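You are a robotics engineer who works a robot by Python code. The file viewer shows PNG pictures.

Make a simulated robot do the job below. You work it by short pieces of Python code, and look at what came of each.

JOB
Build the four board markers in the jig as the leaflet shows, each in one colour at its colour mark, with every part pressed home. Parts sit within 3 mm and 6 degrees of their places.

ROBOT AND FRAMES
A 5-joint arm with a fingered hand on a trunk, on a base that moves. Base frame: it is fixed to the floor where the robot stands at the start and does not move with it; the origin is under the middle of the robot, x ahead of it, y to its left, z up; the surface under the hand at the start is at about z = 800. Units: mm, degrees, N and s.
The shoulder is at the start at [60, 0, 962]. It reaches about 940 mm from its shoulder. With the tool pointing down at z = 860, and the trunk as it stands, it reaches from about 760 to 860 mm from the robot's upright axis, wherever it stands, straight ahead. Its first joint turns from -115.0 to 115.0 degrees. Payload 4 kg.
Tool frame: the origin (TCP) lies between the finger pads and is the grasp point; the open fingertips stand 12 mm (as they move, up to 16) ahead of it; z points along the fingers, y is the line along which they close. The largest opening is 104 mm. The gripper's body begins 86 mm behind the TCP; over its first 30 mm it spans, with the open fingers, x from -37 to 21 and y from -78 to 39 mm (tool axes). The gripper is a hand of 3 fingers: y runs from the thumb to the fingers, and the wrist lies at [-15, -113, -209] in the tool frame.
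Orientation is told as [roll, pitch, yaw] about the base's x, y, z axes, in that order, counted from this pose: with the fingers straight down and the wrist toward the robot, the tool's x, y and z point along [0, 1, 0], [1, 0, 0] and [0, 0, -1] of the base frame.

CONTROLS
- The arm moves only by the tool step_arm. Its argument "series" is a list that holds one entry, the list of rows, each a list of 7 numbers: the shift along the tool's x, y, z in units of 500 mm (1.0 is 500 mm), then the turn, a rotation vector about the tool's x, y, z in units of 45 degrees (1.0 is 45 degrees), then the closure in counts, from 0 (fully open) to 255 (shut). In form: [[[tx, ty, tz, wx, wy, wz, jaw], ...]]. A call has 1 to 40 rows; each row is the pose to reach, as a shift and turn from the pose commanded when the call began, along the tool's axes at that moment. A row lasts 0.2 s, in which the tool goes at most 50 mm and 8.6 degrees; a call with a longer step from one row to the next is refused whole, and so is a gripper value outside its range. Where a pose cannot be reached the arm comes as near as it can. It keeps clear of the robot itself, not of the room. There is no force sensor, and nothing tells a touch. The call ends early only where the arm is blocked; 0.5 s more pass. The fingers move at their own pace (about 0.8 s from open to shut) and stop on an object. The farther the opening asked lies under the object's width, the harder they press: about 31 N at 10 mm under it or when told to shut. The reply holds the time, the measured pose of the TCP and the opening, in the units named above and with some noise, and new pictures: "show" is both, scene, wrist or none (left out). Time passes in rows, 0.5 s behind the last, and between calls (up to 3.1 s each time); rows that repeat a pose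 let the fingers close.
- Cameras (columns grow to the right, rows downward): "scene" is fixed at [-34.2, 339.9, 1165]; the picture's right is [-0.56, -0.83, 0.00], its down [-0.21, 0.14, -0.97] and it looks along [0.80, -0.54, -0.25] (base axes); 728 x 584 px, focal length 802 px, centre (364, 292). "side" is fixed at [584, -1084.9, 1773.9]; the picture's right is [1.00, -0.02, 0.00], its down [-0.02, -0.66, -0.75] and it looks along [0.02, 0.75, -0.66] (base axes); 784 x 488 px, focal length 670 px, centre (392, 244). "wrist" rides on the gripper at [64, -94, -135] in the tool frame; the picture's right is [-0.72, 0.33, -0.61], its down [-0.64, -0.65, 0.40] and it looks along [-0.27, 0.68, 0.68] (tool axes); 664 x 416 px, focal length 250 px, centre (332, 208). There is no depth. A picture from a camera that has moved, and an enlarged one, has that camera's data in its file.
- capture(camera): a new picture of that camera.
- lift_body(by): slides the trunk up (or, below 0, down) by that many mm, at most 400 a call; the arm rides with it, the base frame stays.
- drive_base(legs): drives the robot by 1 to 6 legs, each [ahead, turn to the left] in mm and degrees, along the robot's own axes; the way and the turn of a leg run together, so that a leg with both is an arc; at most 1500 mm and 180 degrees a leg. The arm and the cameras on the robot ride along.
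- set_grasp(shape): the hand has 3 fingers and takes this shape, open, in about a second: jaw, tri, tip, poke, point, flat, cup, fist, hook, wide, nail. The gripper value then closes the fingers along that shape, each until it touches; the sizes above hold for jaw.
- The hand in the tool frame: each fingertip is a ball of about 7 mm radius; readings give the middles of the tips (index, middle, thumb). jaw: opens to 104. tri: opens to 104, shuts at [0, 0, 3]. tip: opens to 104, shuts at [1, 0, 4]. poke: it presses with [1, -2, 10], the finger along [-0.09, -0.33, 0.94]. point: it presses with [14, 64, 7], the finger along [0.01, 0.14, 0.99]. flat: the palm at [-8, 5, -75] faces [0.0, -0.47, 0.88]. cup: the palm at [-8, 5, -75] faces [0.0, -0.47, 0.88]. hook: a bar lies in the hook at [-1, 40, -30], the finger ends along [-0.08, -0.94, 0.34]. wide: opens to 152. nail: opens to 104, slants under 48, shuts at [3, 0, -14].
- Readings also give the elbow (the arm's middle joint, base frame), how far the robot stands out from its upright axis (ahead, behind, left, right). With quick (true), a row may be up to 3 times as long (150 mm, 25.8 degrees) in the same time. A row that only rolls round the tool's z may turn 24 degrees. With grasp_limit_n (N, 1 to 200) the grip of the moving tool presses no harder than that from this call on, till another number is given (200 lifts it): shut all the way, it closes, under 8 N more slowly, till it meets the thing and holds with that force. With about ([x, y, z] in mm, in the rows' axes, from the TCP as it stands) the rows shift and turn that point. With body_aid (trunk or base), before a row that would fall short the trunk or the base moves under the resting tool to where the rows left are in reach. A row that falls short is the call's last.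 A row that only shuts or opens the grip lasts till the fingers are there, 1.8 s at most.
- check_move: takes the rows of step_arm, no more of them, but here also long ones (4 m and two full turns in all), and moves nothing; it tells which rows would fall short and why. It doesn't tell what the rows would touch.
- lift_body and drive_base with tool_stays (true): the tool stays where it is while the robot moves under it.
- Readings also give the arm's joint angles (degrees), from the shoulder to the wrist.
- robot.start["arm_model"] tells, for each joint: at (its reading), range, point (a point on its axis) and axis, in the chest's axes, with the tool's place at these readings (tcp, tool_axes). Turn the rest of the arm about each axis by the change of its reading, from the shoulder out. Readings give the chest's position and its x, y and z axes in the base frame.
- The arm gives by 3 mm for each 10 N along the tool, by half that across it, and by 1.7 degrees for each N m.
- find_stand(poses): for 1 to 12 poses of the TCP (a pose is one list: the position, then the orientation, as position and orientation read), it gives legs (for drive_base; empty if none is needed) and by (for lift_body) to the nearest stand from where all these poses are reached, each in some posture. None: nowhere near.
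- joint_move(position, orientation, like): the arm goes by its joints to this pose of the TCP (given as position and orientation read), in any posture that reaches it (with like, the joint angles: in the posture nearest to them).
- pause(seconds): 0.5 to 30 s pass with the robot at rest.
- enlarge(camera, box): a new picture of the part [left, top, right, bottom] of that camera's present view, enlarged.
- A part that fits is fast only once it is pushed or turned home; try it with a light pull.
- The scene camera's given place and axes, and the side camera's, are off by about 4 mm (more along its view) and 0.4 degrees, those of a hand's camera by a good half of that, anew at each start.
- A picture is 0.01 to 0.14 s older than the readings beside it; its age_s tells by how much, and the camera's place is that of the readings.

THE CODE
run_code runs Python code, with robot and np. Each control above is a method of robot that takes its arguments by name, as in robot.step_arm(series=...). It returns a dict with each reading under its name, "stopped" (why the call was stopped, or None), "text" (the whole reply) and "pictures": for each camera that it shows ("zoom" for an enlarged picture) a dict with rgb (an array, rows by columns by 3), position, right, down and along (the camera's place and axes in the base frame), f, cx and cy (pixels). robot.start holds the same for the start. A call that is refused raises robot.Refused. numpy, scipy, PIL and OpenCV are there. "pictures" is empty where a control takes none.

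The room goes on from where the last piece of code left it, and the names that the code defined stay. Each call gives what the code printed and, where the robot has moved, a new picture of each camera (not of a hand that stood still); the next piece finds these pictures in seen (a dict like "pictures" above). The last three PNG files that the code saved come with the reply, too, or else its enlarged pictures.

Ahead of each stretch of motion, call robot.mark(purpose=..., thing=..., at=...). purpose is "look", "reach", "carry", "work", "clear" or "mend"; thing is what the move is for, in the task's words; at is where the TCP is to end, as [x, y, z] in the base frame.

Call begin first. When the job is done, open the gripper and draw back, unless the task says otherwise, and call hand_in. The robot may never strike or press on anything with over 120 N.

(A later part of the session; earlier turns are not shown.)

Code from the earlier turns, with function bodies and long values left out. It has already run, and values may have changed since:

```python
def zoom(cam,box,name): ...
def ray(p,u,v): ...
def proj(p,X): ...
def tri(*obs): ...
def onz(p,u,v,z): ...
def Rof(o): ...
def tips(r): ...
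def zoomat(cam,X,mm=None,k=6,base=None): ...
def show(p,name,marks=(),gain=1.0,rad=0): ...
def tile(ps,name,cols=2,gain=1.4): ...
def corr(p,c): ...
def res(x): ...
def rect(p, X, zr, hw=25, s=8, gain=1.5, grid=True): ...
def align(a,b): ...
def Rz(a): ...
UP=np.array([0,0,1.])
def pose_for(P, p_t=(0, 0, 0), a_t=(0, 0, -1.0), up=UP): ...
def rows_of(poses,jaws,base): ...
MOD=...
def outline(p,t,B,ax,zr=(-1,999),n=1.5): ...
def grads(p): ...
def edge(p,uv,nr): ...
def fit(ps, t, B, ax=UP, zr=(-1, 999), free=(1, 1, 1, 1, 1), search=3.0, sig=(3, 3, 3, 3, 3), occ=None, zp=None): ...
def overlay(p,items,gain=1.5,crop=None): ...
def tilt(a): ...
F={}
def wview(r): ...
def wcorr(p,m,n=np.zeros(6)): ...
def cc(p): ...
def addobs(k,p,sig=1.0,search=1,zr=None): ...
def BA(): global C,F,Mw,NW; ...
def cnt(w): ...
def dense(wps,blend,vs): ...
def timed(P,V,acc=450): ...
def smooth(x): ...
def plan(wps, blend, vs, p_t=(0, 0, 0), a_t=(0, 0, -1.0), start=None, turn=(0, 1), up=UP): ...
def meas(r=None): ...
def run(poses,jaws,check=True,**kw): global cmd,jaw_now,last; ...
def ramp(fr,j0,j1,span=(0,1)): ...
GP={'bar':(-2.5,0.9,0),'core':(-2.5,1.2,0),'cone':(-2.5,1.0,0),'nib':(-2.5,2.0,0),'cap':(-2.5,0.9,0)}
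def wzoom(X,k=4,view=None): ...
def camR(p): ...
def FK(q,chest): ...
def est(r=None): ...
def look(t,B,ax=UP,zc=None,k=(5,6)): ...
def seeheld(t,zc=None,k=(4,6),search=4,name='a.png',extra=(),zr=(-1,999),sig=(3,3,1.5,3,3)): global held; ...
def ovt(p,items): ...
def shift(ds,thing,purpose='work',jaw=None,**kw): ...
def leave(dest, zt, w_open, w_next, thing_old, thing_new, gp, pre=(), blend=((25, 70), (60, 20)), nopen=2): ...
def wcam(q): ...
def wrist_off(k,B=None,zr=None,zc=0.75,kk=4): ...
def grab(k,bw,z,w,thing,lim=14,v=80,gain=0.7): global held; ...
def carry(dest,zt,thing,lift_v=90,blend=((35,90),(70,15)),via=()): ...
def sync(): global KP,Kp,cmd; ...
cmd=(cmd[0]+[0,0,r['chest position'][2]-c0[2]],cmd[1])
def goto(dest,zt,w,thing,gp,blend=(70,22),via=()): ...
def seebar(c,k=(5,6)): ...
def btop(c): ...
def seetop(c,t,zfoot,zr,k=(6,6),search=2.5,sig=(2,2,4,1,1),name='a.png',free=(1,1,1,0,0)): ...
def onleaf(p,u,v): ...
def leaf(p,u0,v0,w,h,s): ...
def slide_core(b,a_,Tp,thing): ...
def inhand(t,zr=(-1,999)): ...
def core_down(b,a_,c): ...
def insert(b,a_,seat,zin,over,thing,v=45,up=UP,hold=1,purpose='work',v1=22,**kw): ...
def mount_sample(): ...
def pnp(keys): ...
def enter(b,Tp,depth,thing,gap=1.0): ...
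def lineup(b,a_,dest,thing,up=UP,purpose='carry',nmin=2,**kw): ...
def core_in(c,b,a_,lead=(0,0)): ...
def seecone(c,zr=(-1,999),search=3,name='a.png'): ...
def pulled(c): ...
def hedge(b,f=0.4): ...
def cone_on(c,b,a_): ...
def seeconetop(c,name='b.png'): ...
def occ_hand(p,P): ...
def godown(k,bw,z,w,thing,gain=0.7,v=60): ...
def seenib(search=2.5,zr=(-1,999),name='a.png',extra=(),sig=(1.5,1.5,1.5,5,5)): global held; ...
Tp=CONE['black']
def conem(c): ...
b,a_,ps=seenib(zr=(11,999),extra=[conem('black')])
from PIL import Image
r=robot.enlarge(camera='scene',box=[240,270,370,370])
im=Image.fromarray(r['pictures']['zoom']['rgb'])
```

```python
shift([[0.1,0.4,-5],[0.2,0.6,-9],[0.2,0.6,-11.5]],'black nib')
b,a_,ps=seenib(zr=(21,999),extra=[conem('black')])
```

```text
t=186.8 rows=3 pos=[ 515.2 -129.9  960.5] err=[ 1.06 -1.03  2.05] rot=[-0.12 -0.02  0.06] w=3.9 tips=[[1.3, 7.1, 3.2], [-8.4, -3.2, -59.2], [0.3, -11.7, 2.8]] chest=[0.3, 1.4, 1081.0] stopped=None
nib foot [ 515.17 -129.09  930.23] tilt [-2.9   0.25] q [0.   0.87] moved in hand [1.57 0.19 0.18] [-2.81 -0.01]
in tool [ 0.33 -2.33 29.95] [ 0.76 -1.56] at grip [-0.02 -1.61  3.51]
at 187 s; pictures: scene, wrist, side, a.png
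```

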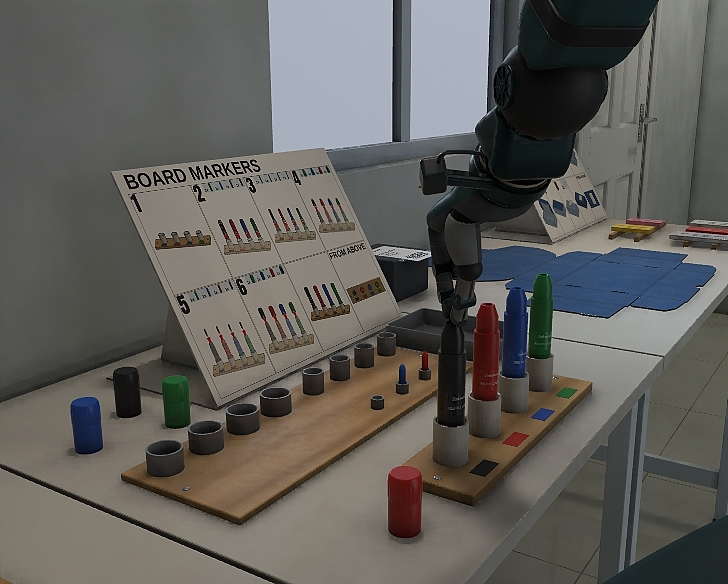

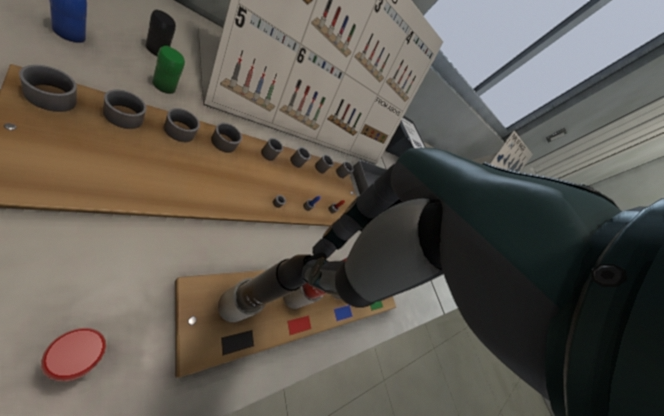

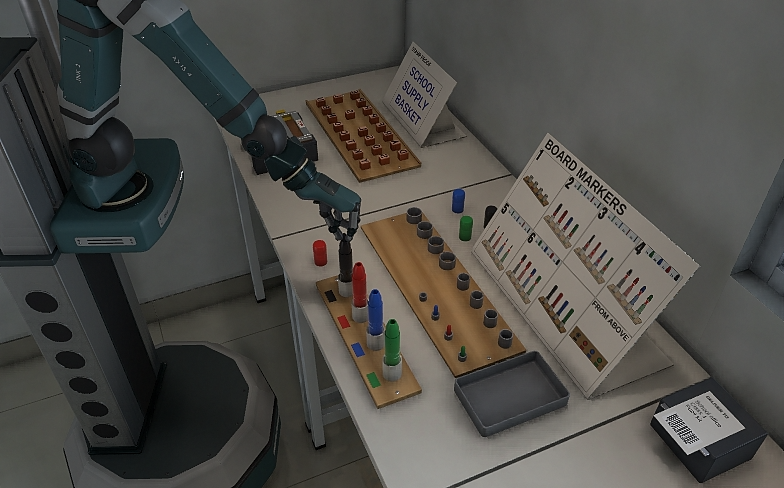

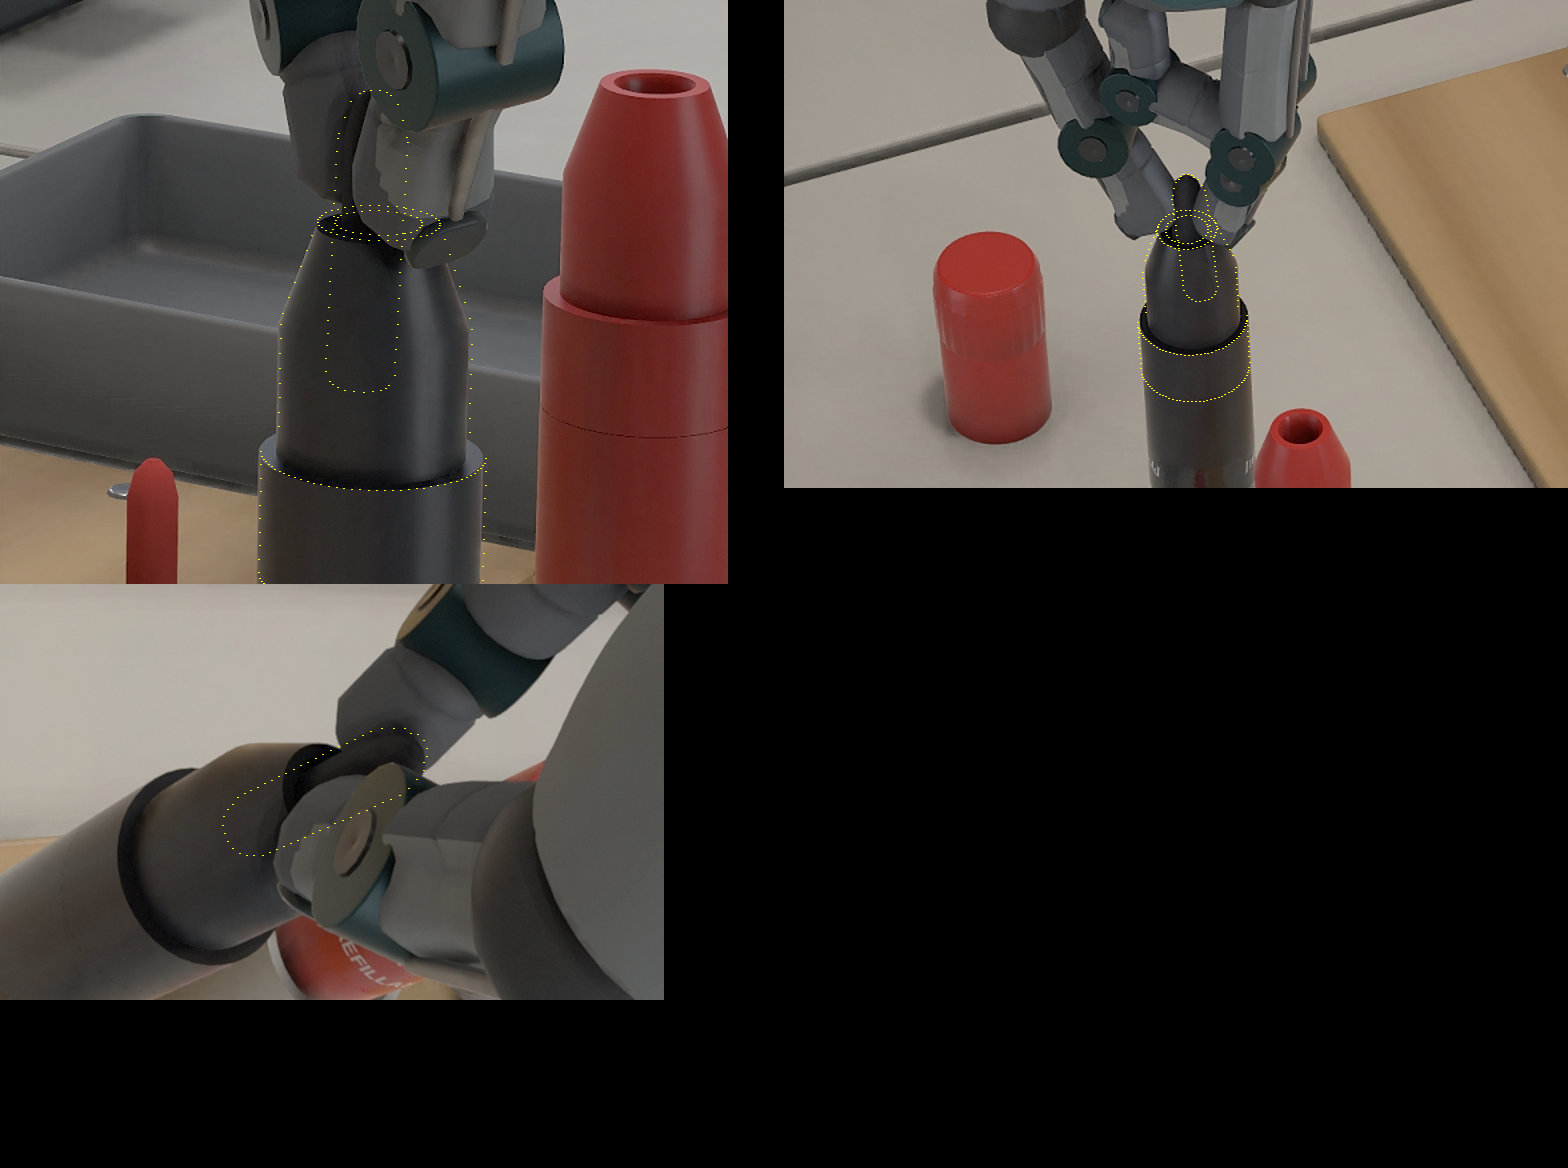

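```python
shift([-2,-3.5],'black nib')
p_,R_=est();print('est',p_)
B=np.array([512.7,-129.3,930.]);ps=look('nib',B,UP,24,(12,14));tile(ps,'a.png',2,1.3)
```

```text
t=187.5 rows=2 pos=[ 513.4 -129.3  959.2] err=[-0.74 -0.43  4.25] rot=[-0.19 -0.22  0.06] w=4.3 tips=[[1.3, 7.1, 3.2], [-8.4, -3.2, -59.2], [0.3, -11.7, 2.8]] chest=[-0.9, 0.2, 1081.4] stopped=None
est [ 513.63 -129.63  958.9 ]
at 188 s; pictures: scene, wrist, side, a.png
```

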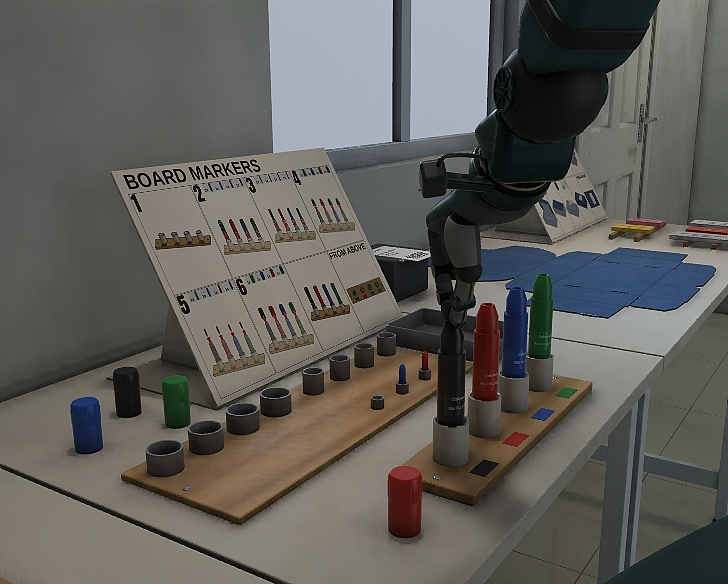

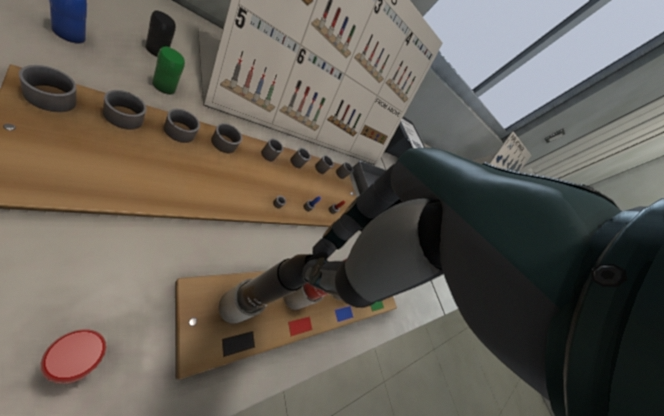

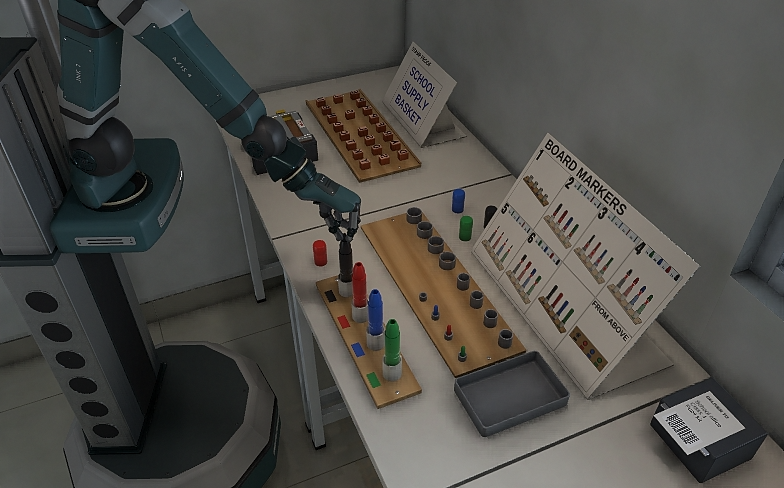

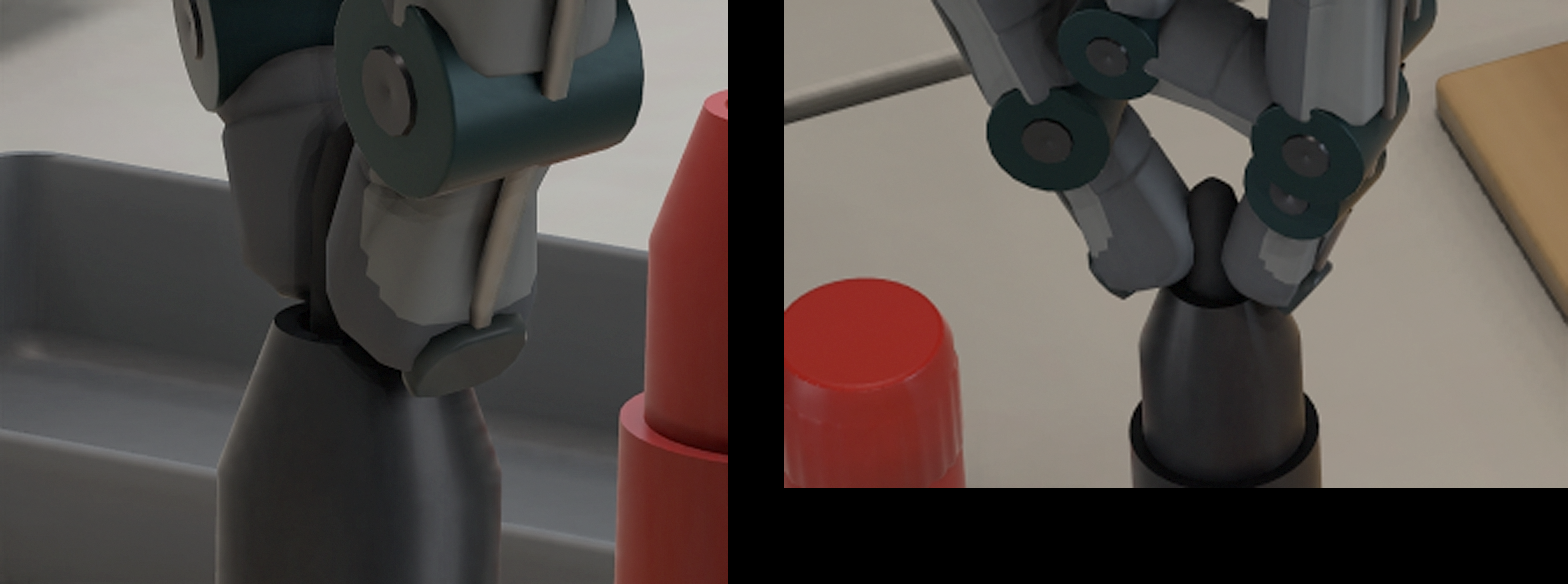

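```python
shift([4.5,9.5],'black nib')
ps=pulled('black')
B=np.array([512.7,-129.3,935.]);ps=look('nib',B,UP,20,(12,14));tile(ps,'a.png',2,1.3)
```

```text
t=188.3 rows=2 pos=[ 512.8 -129.1  964.2] err=[-1.34 -0.23 -0.25] rot=[-0.25 -0.09 -0.15] w=4.0 tips=[[1.3, 7.1, 3.2], [-8.4, -3.2, -59.2], [0.3, -11.7, 2.8]] chest=[-0.4, 0.1, 1081.1] stopped=None
at 188 s; pictures: scene, wrist, side, b.png, a.png
```

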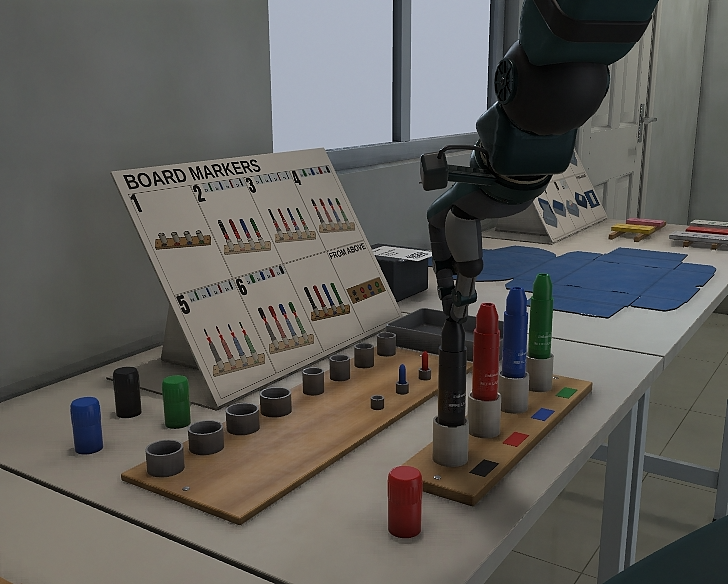

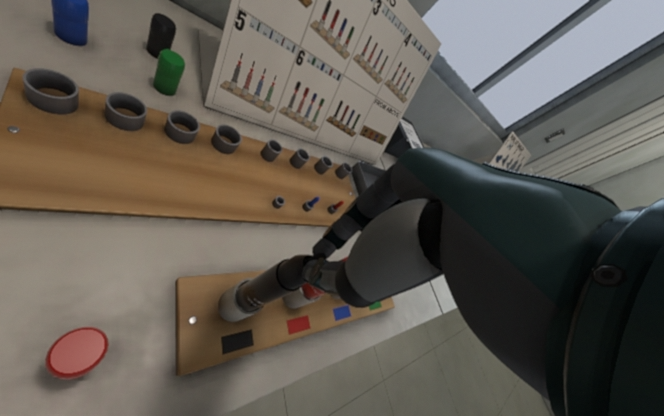

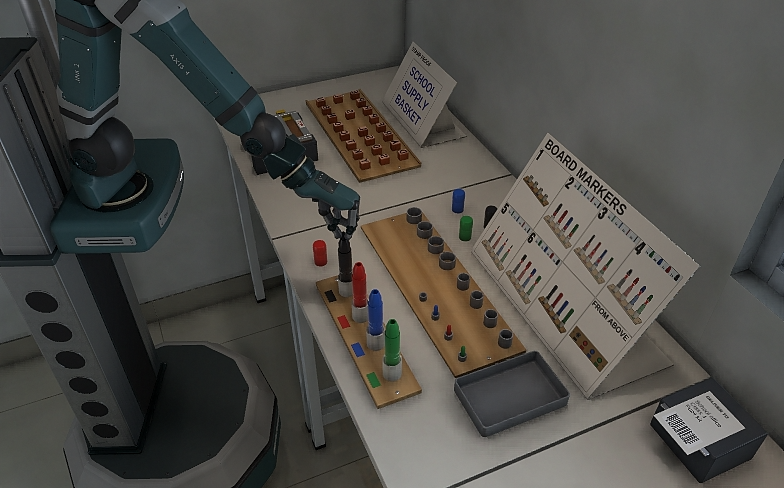

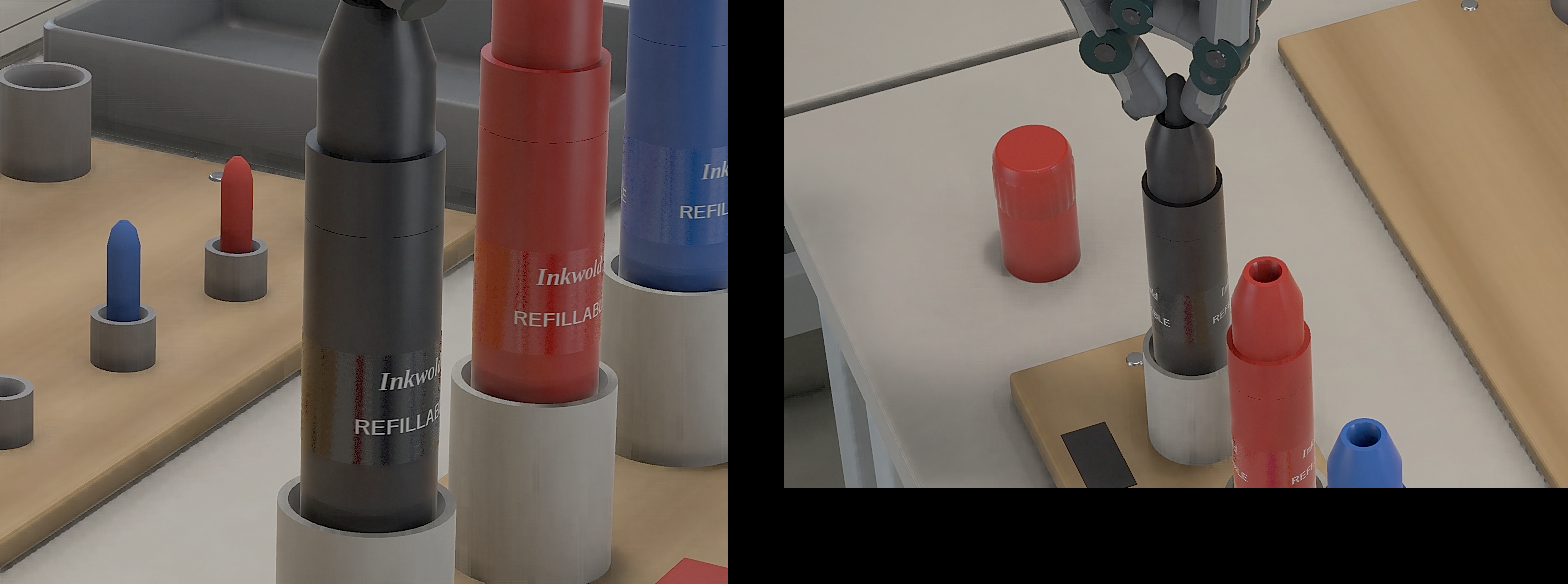

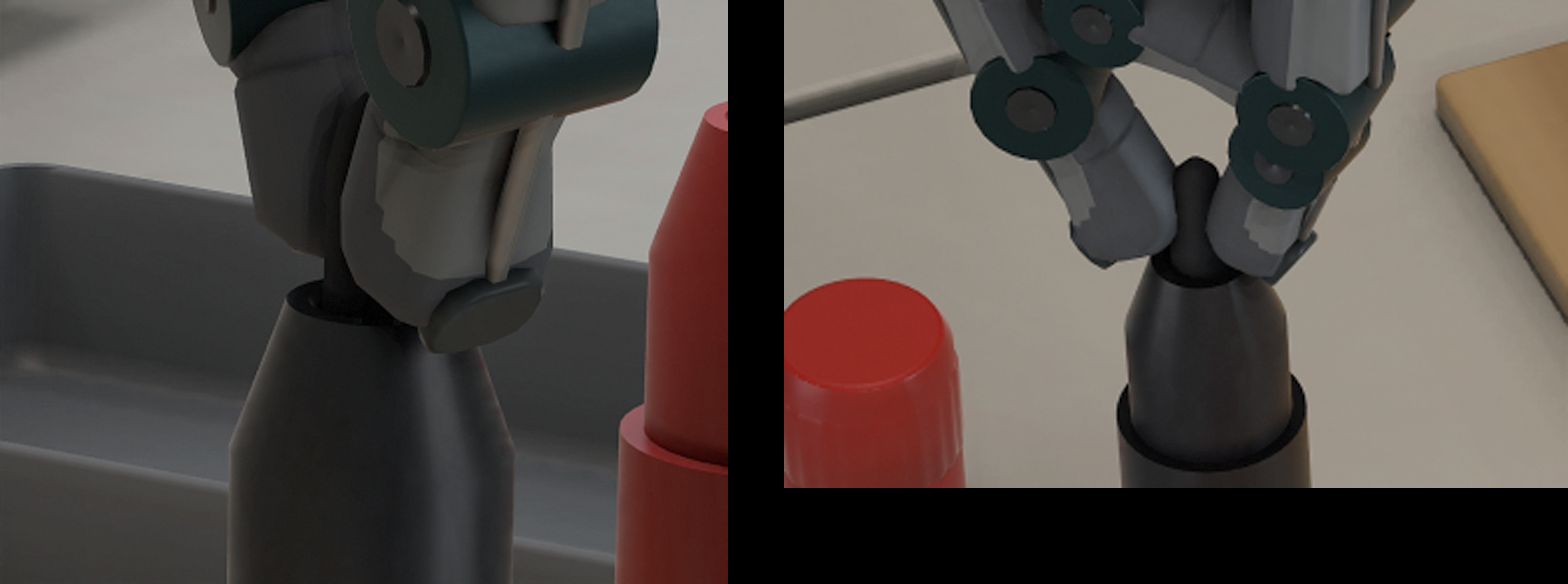

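```python
b,a_,ps=seetop('black','cone',909.5,(0,33),k=(8,8),sig=(2,2,3,1,1),name='b.png')
print(F)
```

```text
black cone foot [ 511.74 -128.55  910.23] top [ 511.74 -128.55  953.23] [-0.  0.] [0.85 0.85]
{'bar_red': array([657.19, 101.14, 807.63]), 'bar_green': array([678.11,  50.27, 807.63]), 'bar_black': array([699.1 ,  -0.47, 807.62]), 'bar_blue': array([720.24, -51.29, 807.62]), 'core_blue': array([ 746.95, -115.91,  807.94]), 'core_black': array([ 767.91, -166.72,  807.93]), 'core_green': array([ 788.89, -217.53,  807.93]), 'core_red': array([ 809.98, -268.38,  807.93]), 'cone_black': array([614.71,  52.45, 807.82]), 'cone_green': array([630.23, -48.86, 807.82]), 'cone_red': array([675.63, -91.2 , 807.81]), 'cone_blue': array([ 735.94, -212.32,  807.82]), 'nib_black': array([ 663.85, -150.17,  808.17]), 'nib_blue': array([ 684.88, -200.98,  808.15]), 'nib_red': array([ 705.95, -251.83,  808.17]), 'nib_green': array([ 726.9 , -302.64,  808.17]), 'cap_blue': array([761.43, 144.43, 799.96]), 'cap_black': array([828.11,  80.53, 799.95]), 'cap_green': array([768.59,  45.55, 799.96]), 'cap_red': array([452.43, -28.79, 799.95]), 'jig_black': array([ 512.21, -128.84,  812.57]), 'jig_red': array([ 541.02, -198.19,  812.55]), 'jig_blue': array([ 569.6 , -267.44,  812.55]), 'jig_green': array([ 598.24, -336.73,  812.55])}
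at 188 s; pictures: b.png
```

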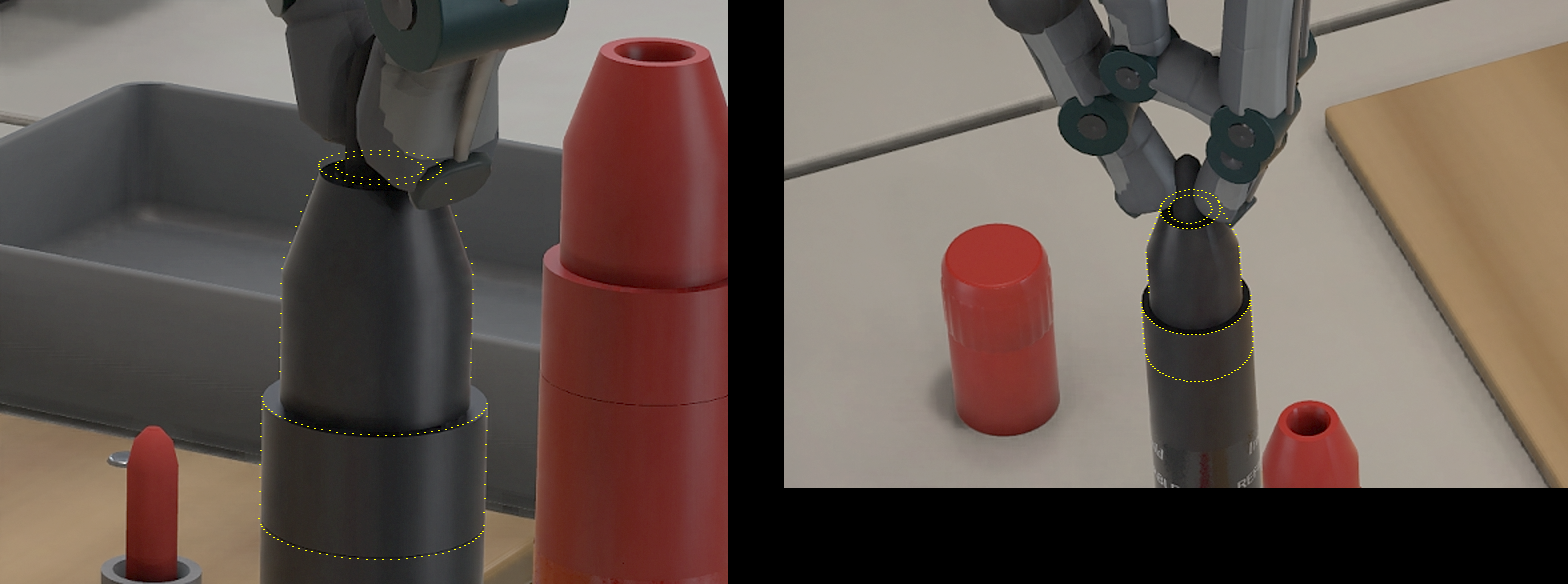

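```python
k='nib_blue'
leave([F[k][0],F[k][1],860],996,22,22,'black nib','blue nib',GP['nib'],pre=(-3.3,),blend=((16,45),(75,80)))
bw,im=wrist_off(k,zc=1.0,kk=6);tile([im],'w.png',1,1) if False else None
seeconetop('black')
b,a_,ps=seetop('black','nib',930,(21,999),k=(10,12),sig=(2,2,3,2,2),free=(1,1,1,1,1))
```

```text
t=189.7 rows=2 pos=[ 513.6 -130.6  961.2] err=[-0.54 -1.73  0.05] rot=[-0.25 -0.09 -0.15] w=22.3 tips=[[0.3, 18.7, 3.8], [-9.2, -4.6, -48.9], [0.0, -18.9, 2.8]] chest=[0.1, -0.8, 1080.7] stopped=None
t=192.5 rows=12 pos=[ 685.  -201.9  859.7] err=[-0.16 -0.83 -0.3 ] rot=[-0.16  0.16 -0.05] w=22.4 tips=[[0.3, 18.7, 3.8], [-9.8, -3.6, -47.7], [0.0, -18.9, 2.8]] chest=[0.2, -0.9, 1080.7] stopped=None
sync [-0.2  -1.71 -0.31 -0.09  0.14 -0.06] -> [-0.07 -0.37 -0.08 -0.01  0.02 -0.01]
wrist sees nib_blue off [-1.27 -0.84 -0.  ] [0.86] in tool [ 0.47 -1.59  0.  ] mount [  63.63  -94.98 -135.9 ] [  64.32  -94.61 -136.09]
black cone top [ 512.56 -129.48  949.69] [0.67 0.69]
black nib foot [ 512.62 -129.47  930.58] top [ 512.57 -129.47  966.18] [-0.08  0.01] [1.   0.83]
at 192 s; pictures: scene, wrist, side, a.png
```

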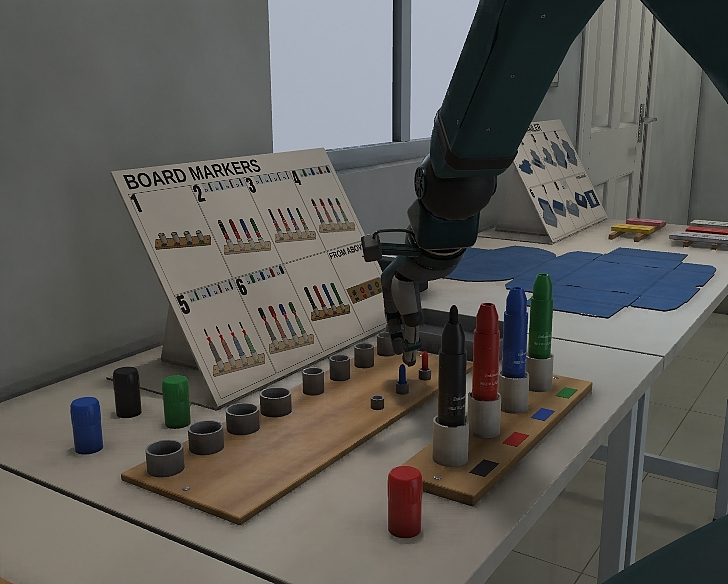

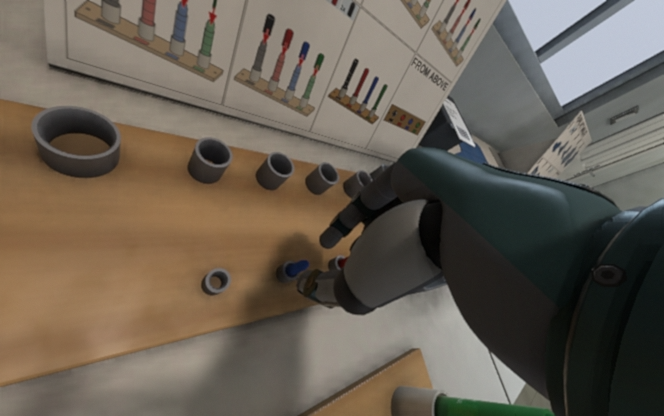

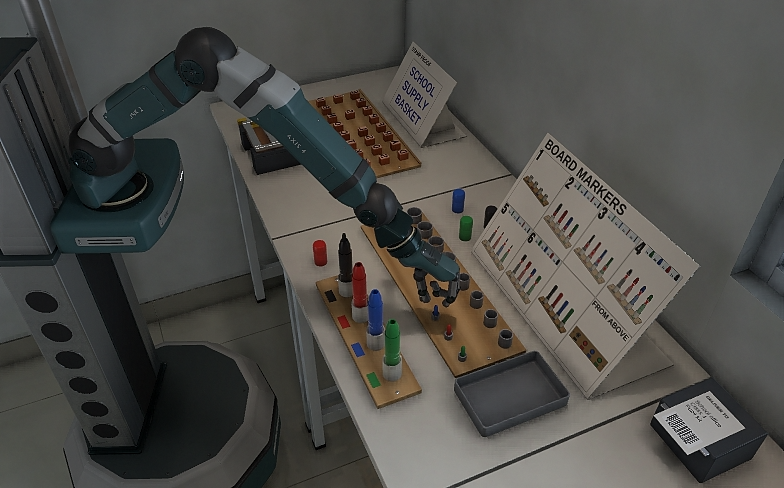

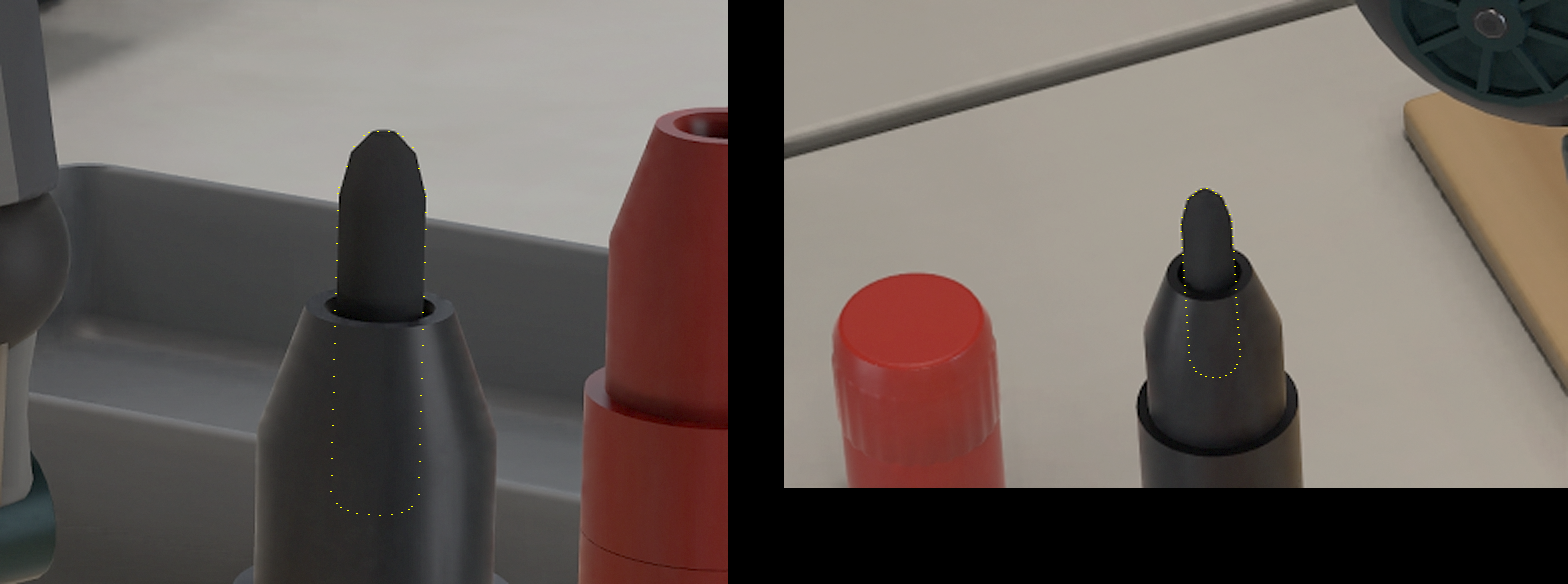

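```python
seeconetop('blue')
grab(k,bw,839.3,1,'blue nib',lim=8,v=60)
p_,R_=est();held=(R_.T@(F[k]-p_),R_.T@UP);print('held',held)
b,a_,ps=seenib(zr=(13,999))
```

```text
blue cone top [ 570.13 -267.7   949.43] [0.69 0.81]
correction [-0.72  0.72]
t=194.8 rows=4 pos=[ 685.4 -202.   839.9] err=[ 1.03 -1.27  0.6 ] rot=[-0.19  0.07 -0.05] w=2.3 tips=[[0.5, 9.2, 4.3], [-9.3, -4.6, -51.8], [-0.9, -6.5, 3.1]] chest=[0.2, -0.9, 1080.7] stopped=None
held (array([ 1.78, -0.67, 32.24]), array([-0.,  0., -1.]))
nib foot [ 684.79 -201.13  808.82] tilt [4.32 5.59] q [0.9 1. ] moved in hand [-0.09 -0.16  0.67] [4.32 5.59]
in tool [ 1.6  -0.71 31.58] [-6.54 -2.25] at grip [4.78 0.39 3.7 ]
at 195 s; pictures: scene, wrist, side, a.png
```

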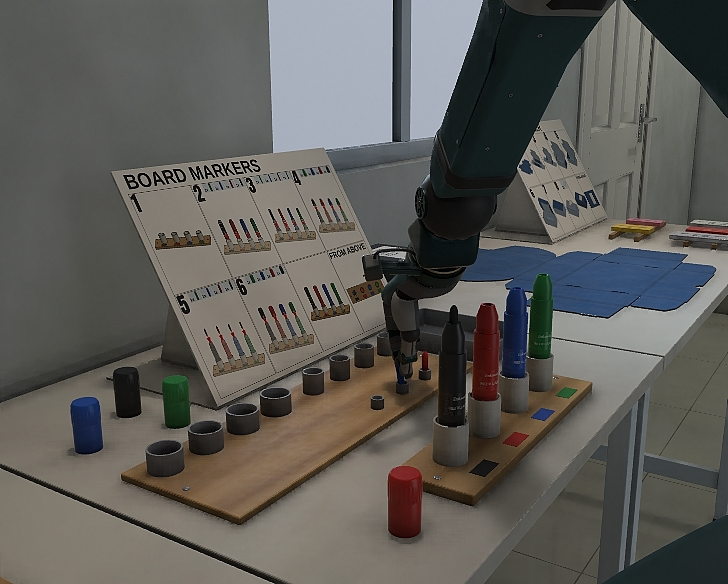

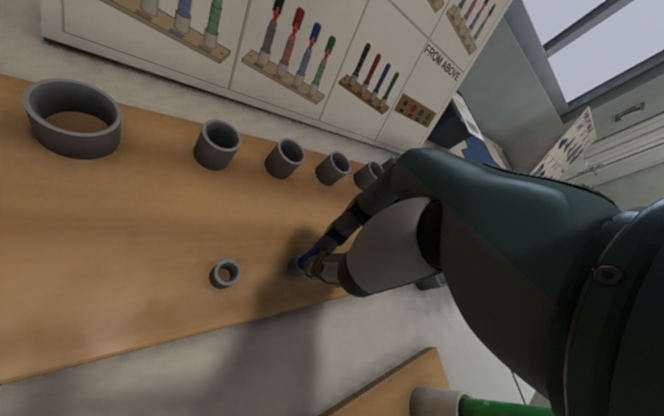

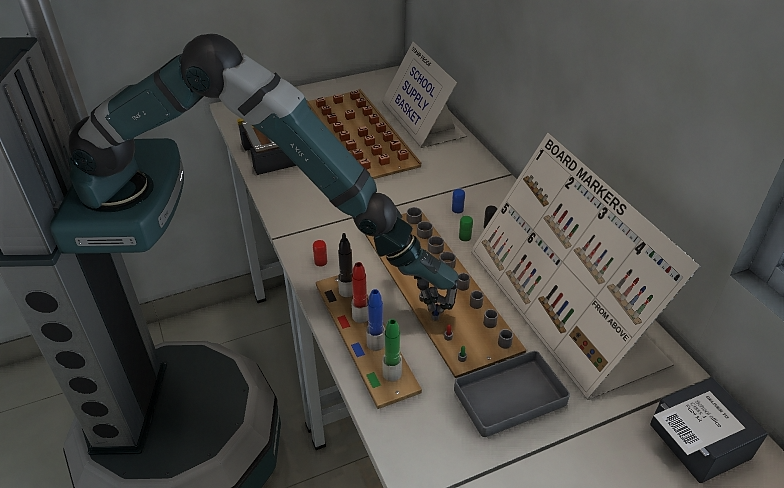

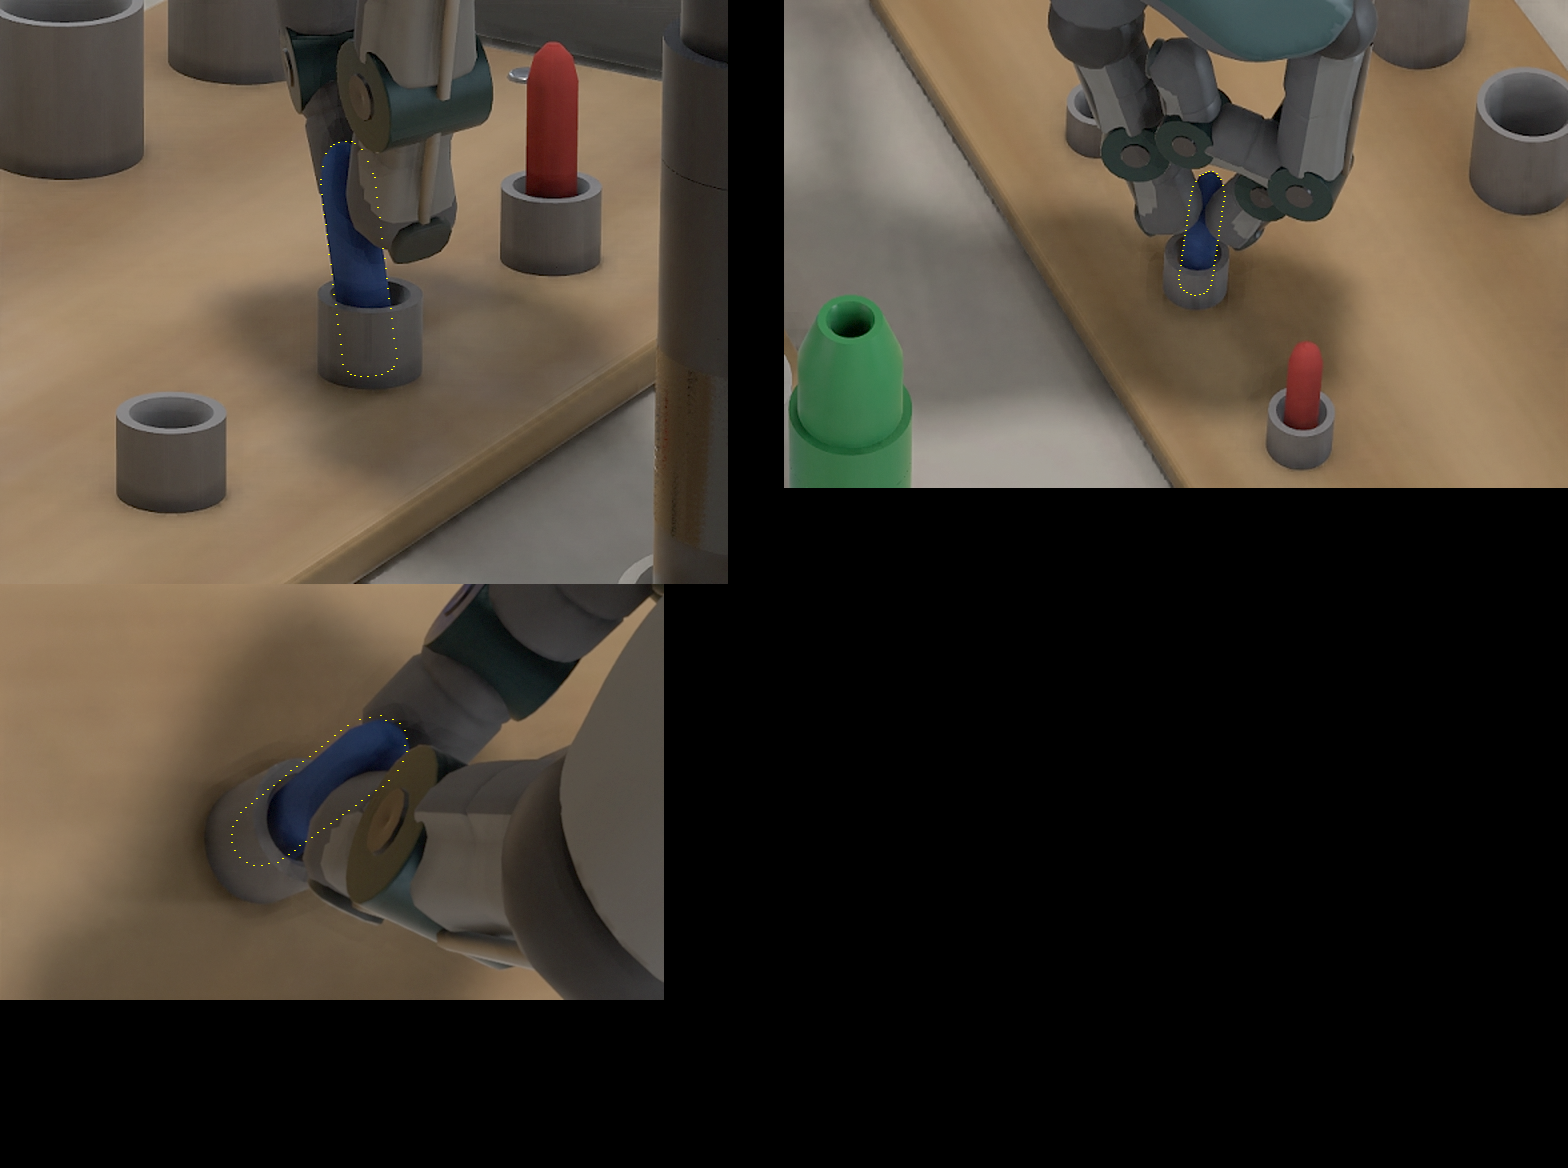

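```python
p_,R_=est();d=F[k]-(p_+R_@np.array(GP['nib']));d[2]=0;print('d',d)
robot.mark(purpose='mend',thing='blue nib',at=[float(x) for x in cmd[0]+d])
run([cmd,(cmd[0]+0.7*d+[0,0,-0.5],cmd[1])],cnt(15))
ps=look('nib',F[k],UP,14,(8,8));bb,aa,q=fit(ps,'nib',F[k],UP,zr=(13,999),search=2.5,occ=occ_hand,sig=(1.5,1.5,1,5,5),zp=20)
print(bb,tilt(aa),q);p_,R_=est();X=bb+aa*27;print('nib at grip in tool',R_.T@(X-p_))
bw,im=wrist_off(k,B=bb,zc=0.8,kk=6)
tile([overlay(p,[('nib',bb,aa)]) for p in ps]+[im],'a.png',2,1)
```

```text
d [0.2  1.72 0.  ]
t=196.1 rows=2 pos=[ 684.8 -201.5  840.7] err=[ 0.29 -1.98  1.9 ] rot=[-0.19  0.07  0.05] w=13.6 tips=[[0.3, 14.3, 4.6], [-9.6, -4.0, -47.0], [-0.7, -16.8, 2.3]] chest=[0.2, -0.8, 1080.7] stopped=None
[ 684.68 -201.29  808.07] [-0.01 -0.26] [1.   0.94]
nib at grip in tool [ 0.44 -0.12  5.17]
wrist sees nib_blue off [-1.49 -0.34 -0.  ] [0.86] in tool [-0.26 -1.46  0.  ] mount [  63.68  -95.02 -135.89] [  64.61  -95.48 -135.63]
at 196 s; pictures: scene, wrist, side, a.png
```

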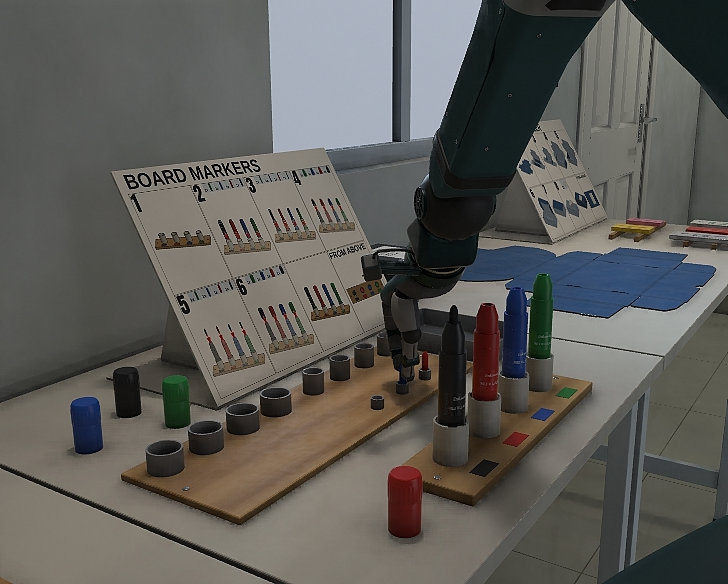

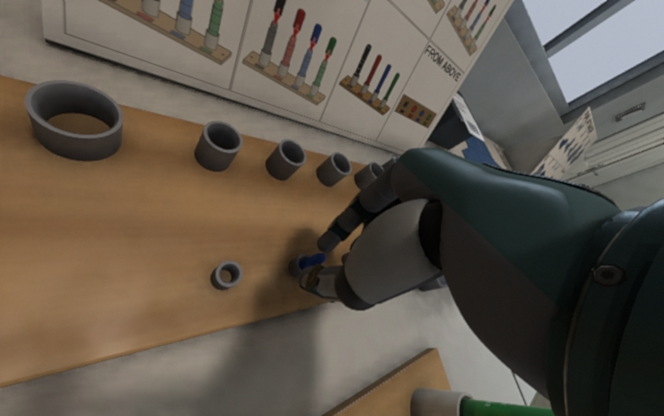

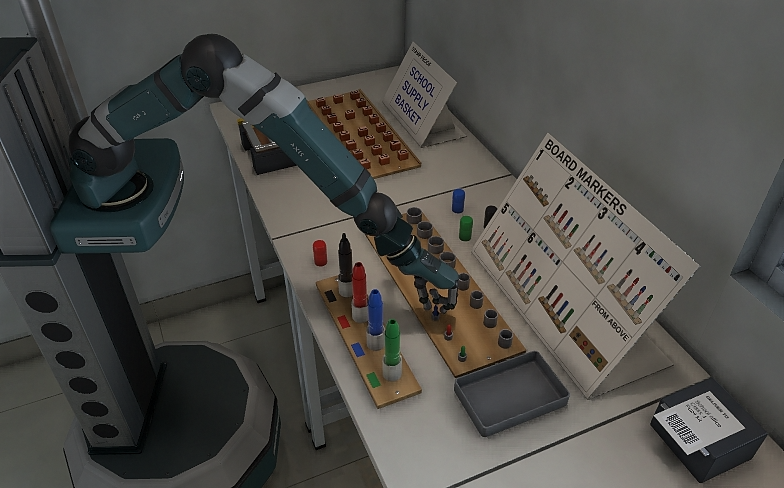

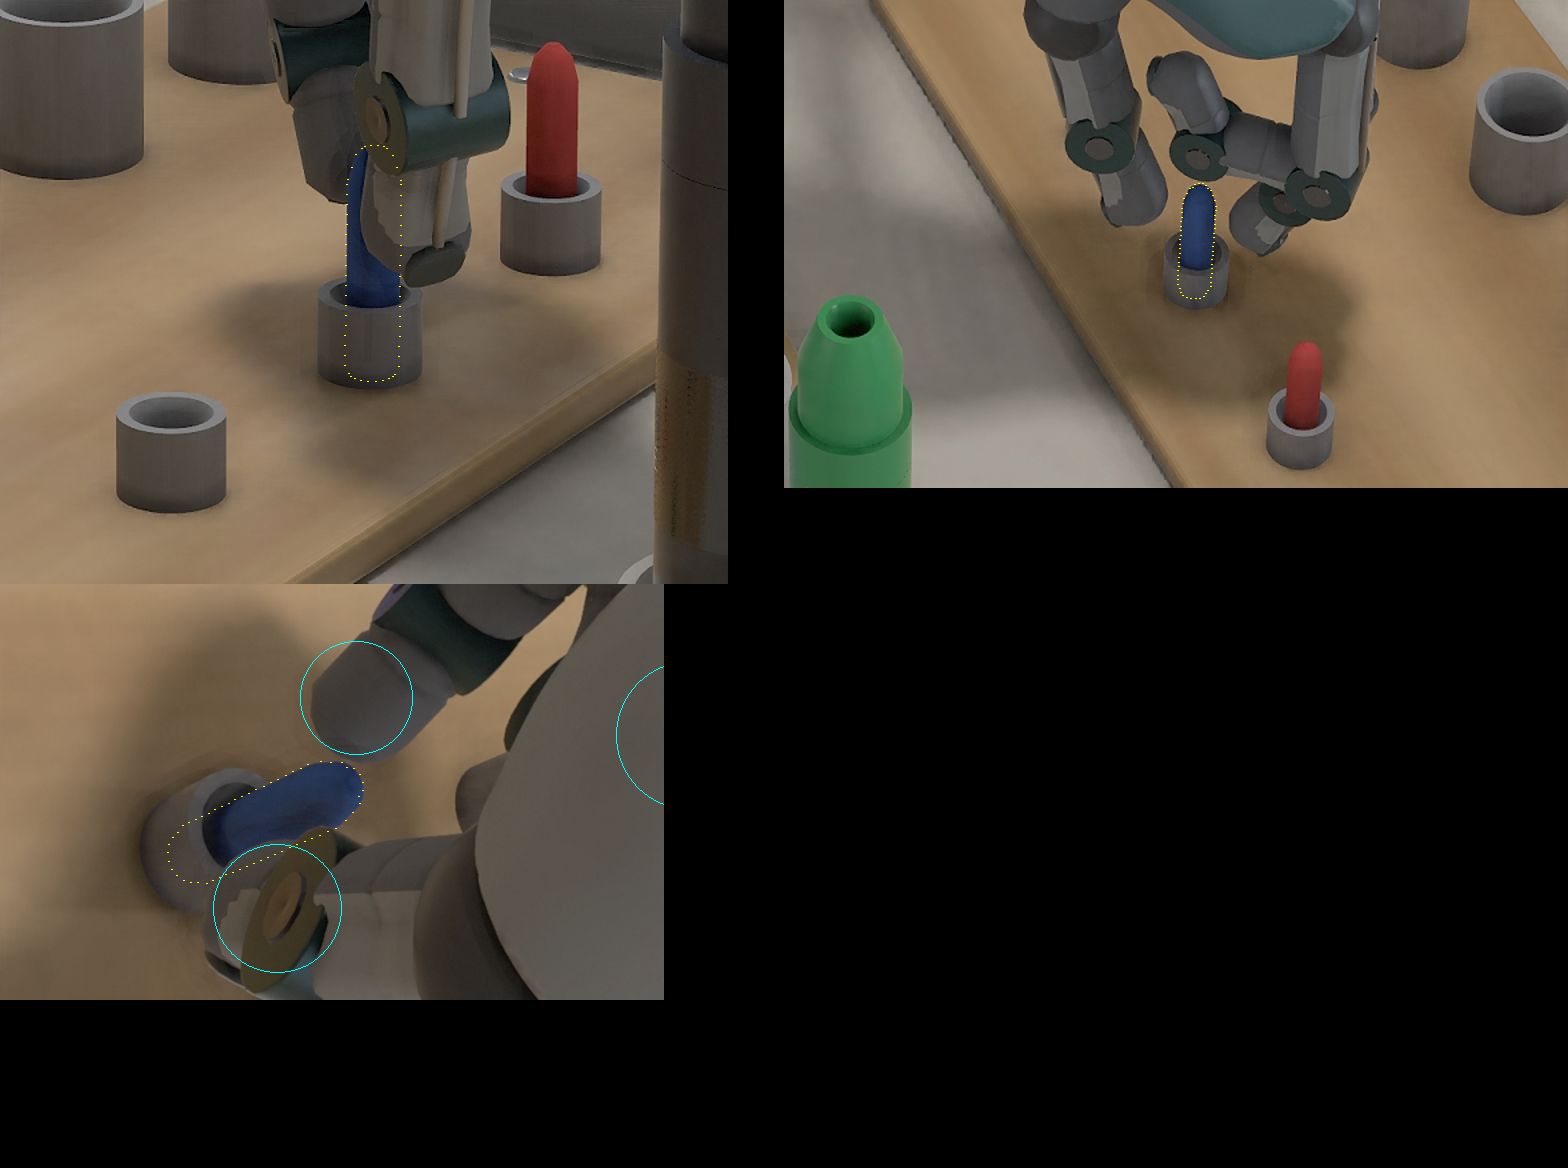

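```python
F[k]=bb.copy()
P=(cmd[0]+[0,0,-1.0],cmd[1]);robot.mark(purpose='reach',thing='blue nib',at=[float(x) for x in P[0]])
run([P],cnt(1),grasp_limit_n=8)
p_,R_=est();held=(R_.T@(F[k]-p_),R_.T@UP);print('held',held)
b,a_,ps=seenib(zr=(13,999))
```

```text
t=197.0 rows=1 pos=[ 684.7 -201.9  838.6] err=[ 0.19 -2.38  0.8 ] rot=[-0.09  0.03  0.05] w=0.2 tips=[[0.8, 9.8, 5.5], [-9.5, -1.9, -46.8], [-1.0, -9.9, 3.9]] chest=[0.1, -0.9, 1080.7] stopped=None
held (array([ 0.85,  0.05, 31.22]), array([-0.,  0., -1.]))
nib foot [ 684.53 -200.98  808.42] tilt [-0.16 -1.09] q [0.92 0.81] moved in hand [-0.15  0.31  0.35] [-0.16 -1.09]
in tool [ 1.1  -0.19 30.87] [ 1.16 -0.2 ] at grip [ 0.54 -0.1   3.51]
at 197 s; pictures: scene, wrist, side, a.png
```

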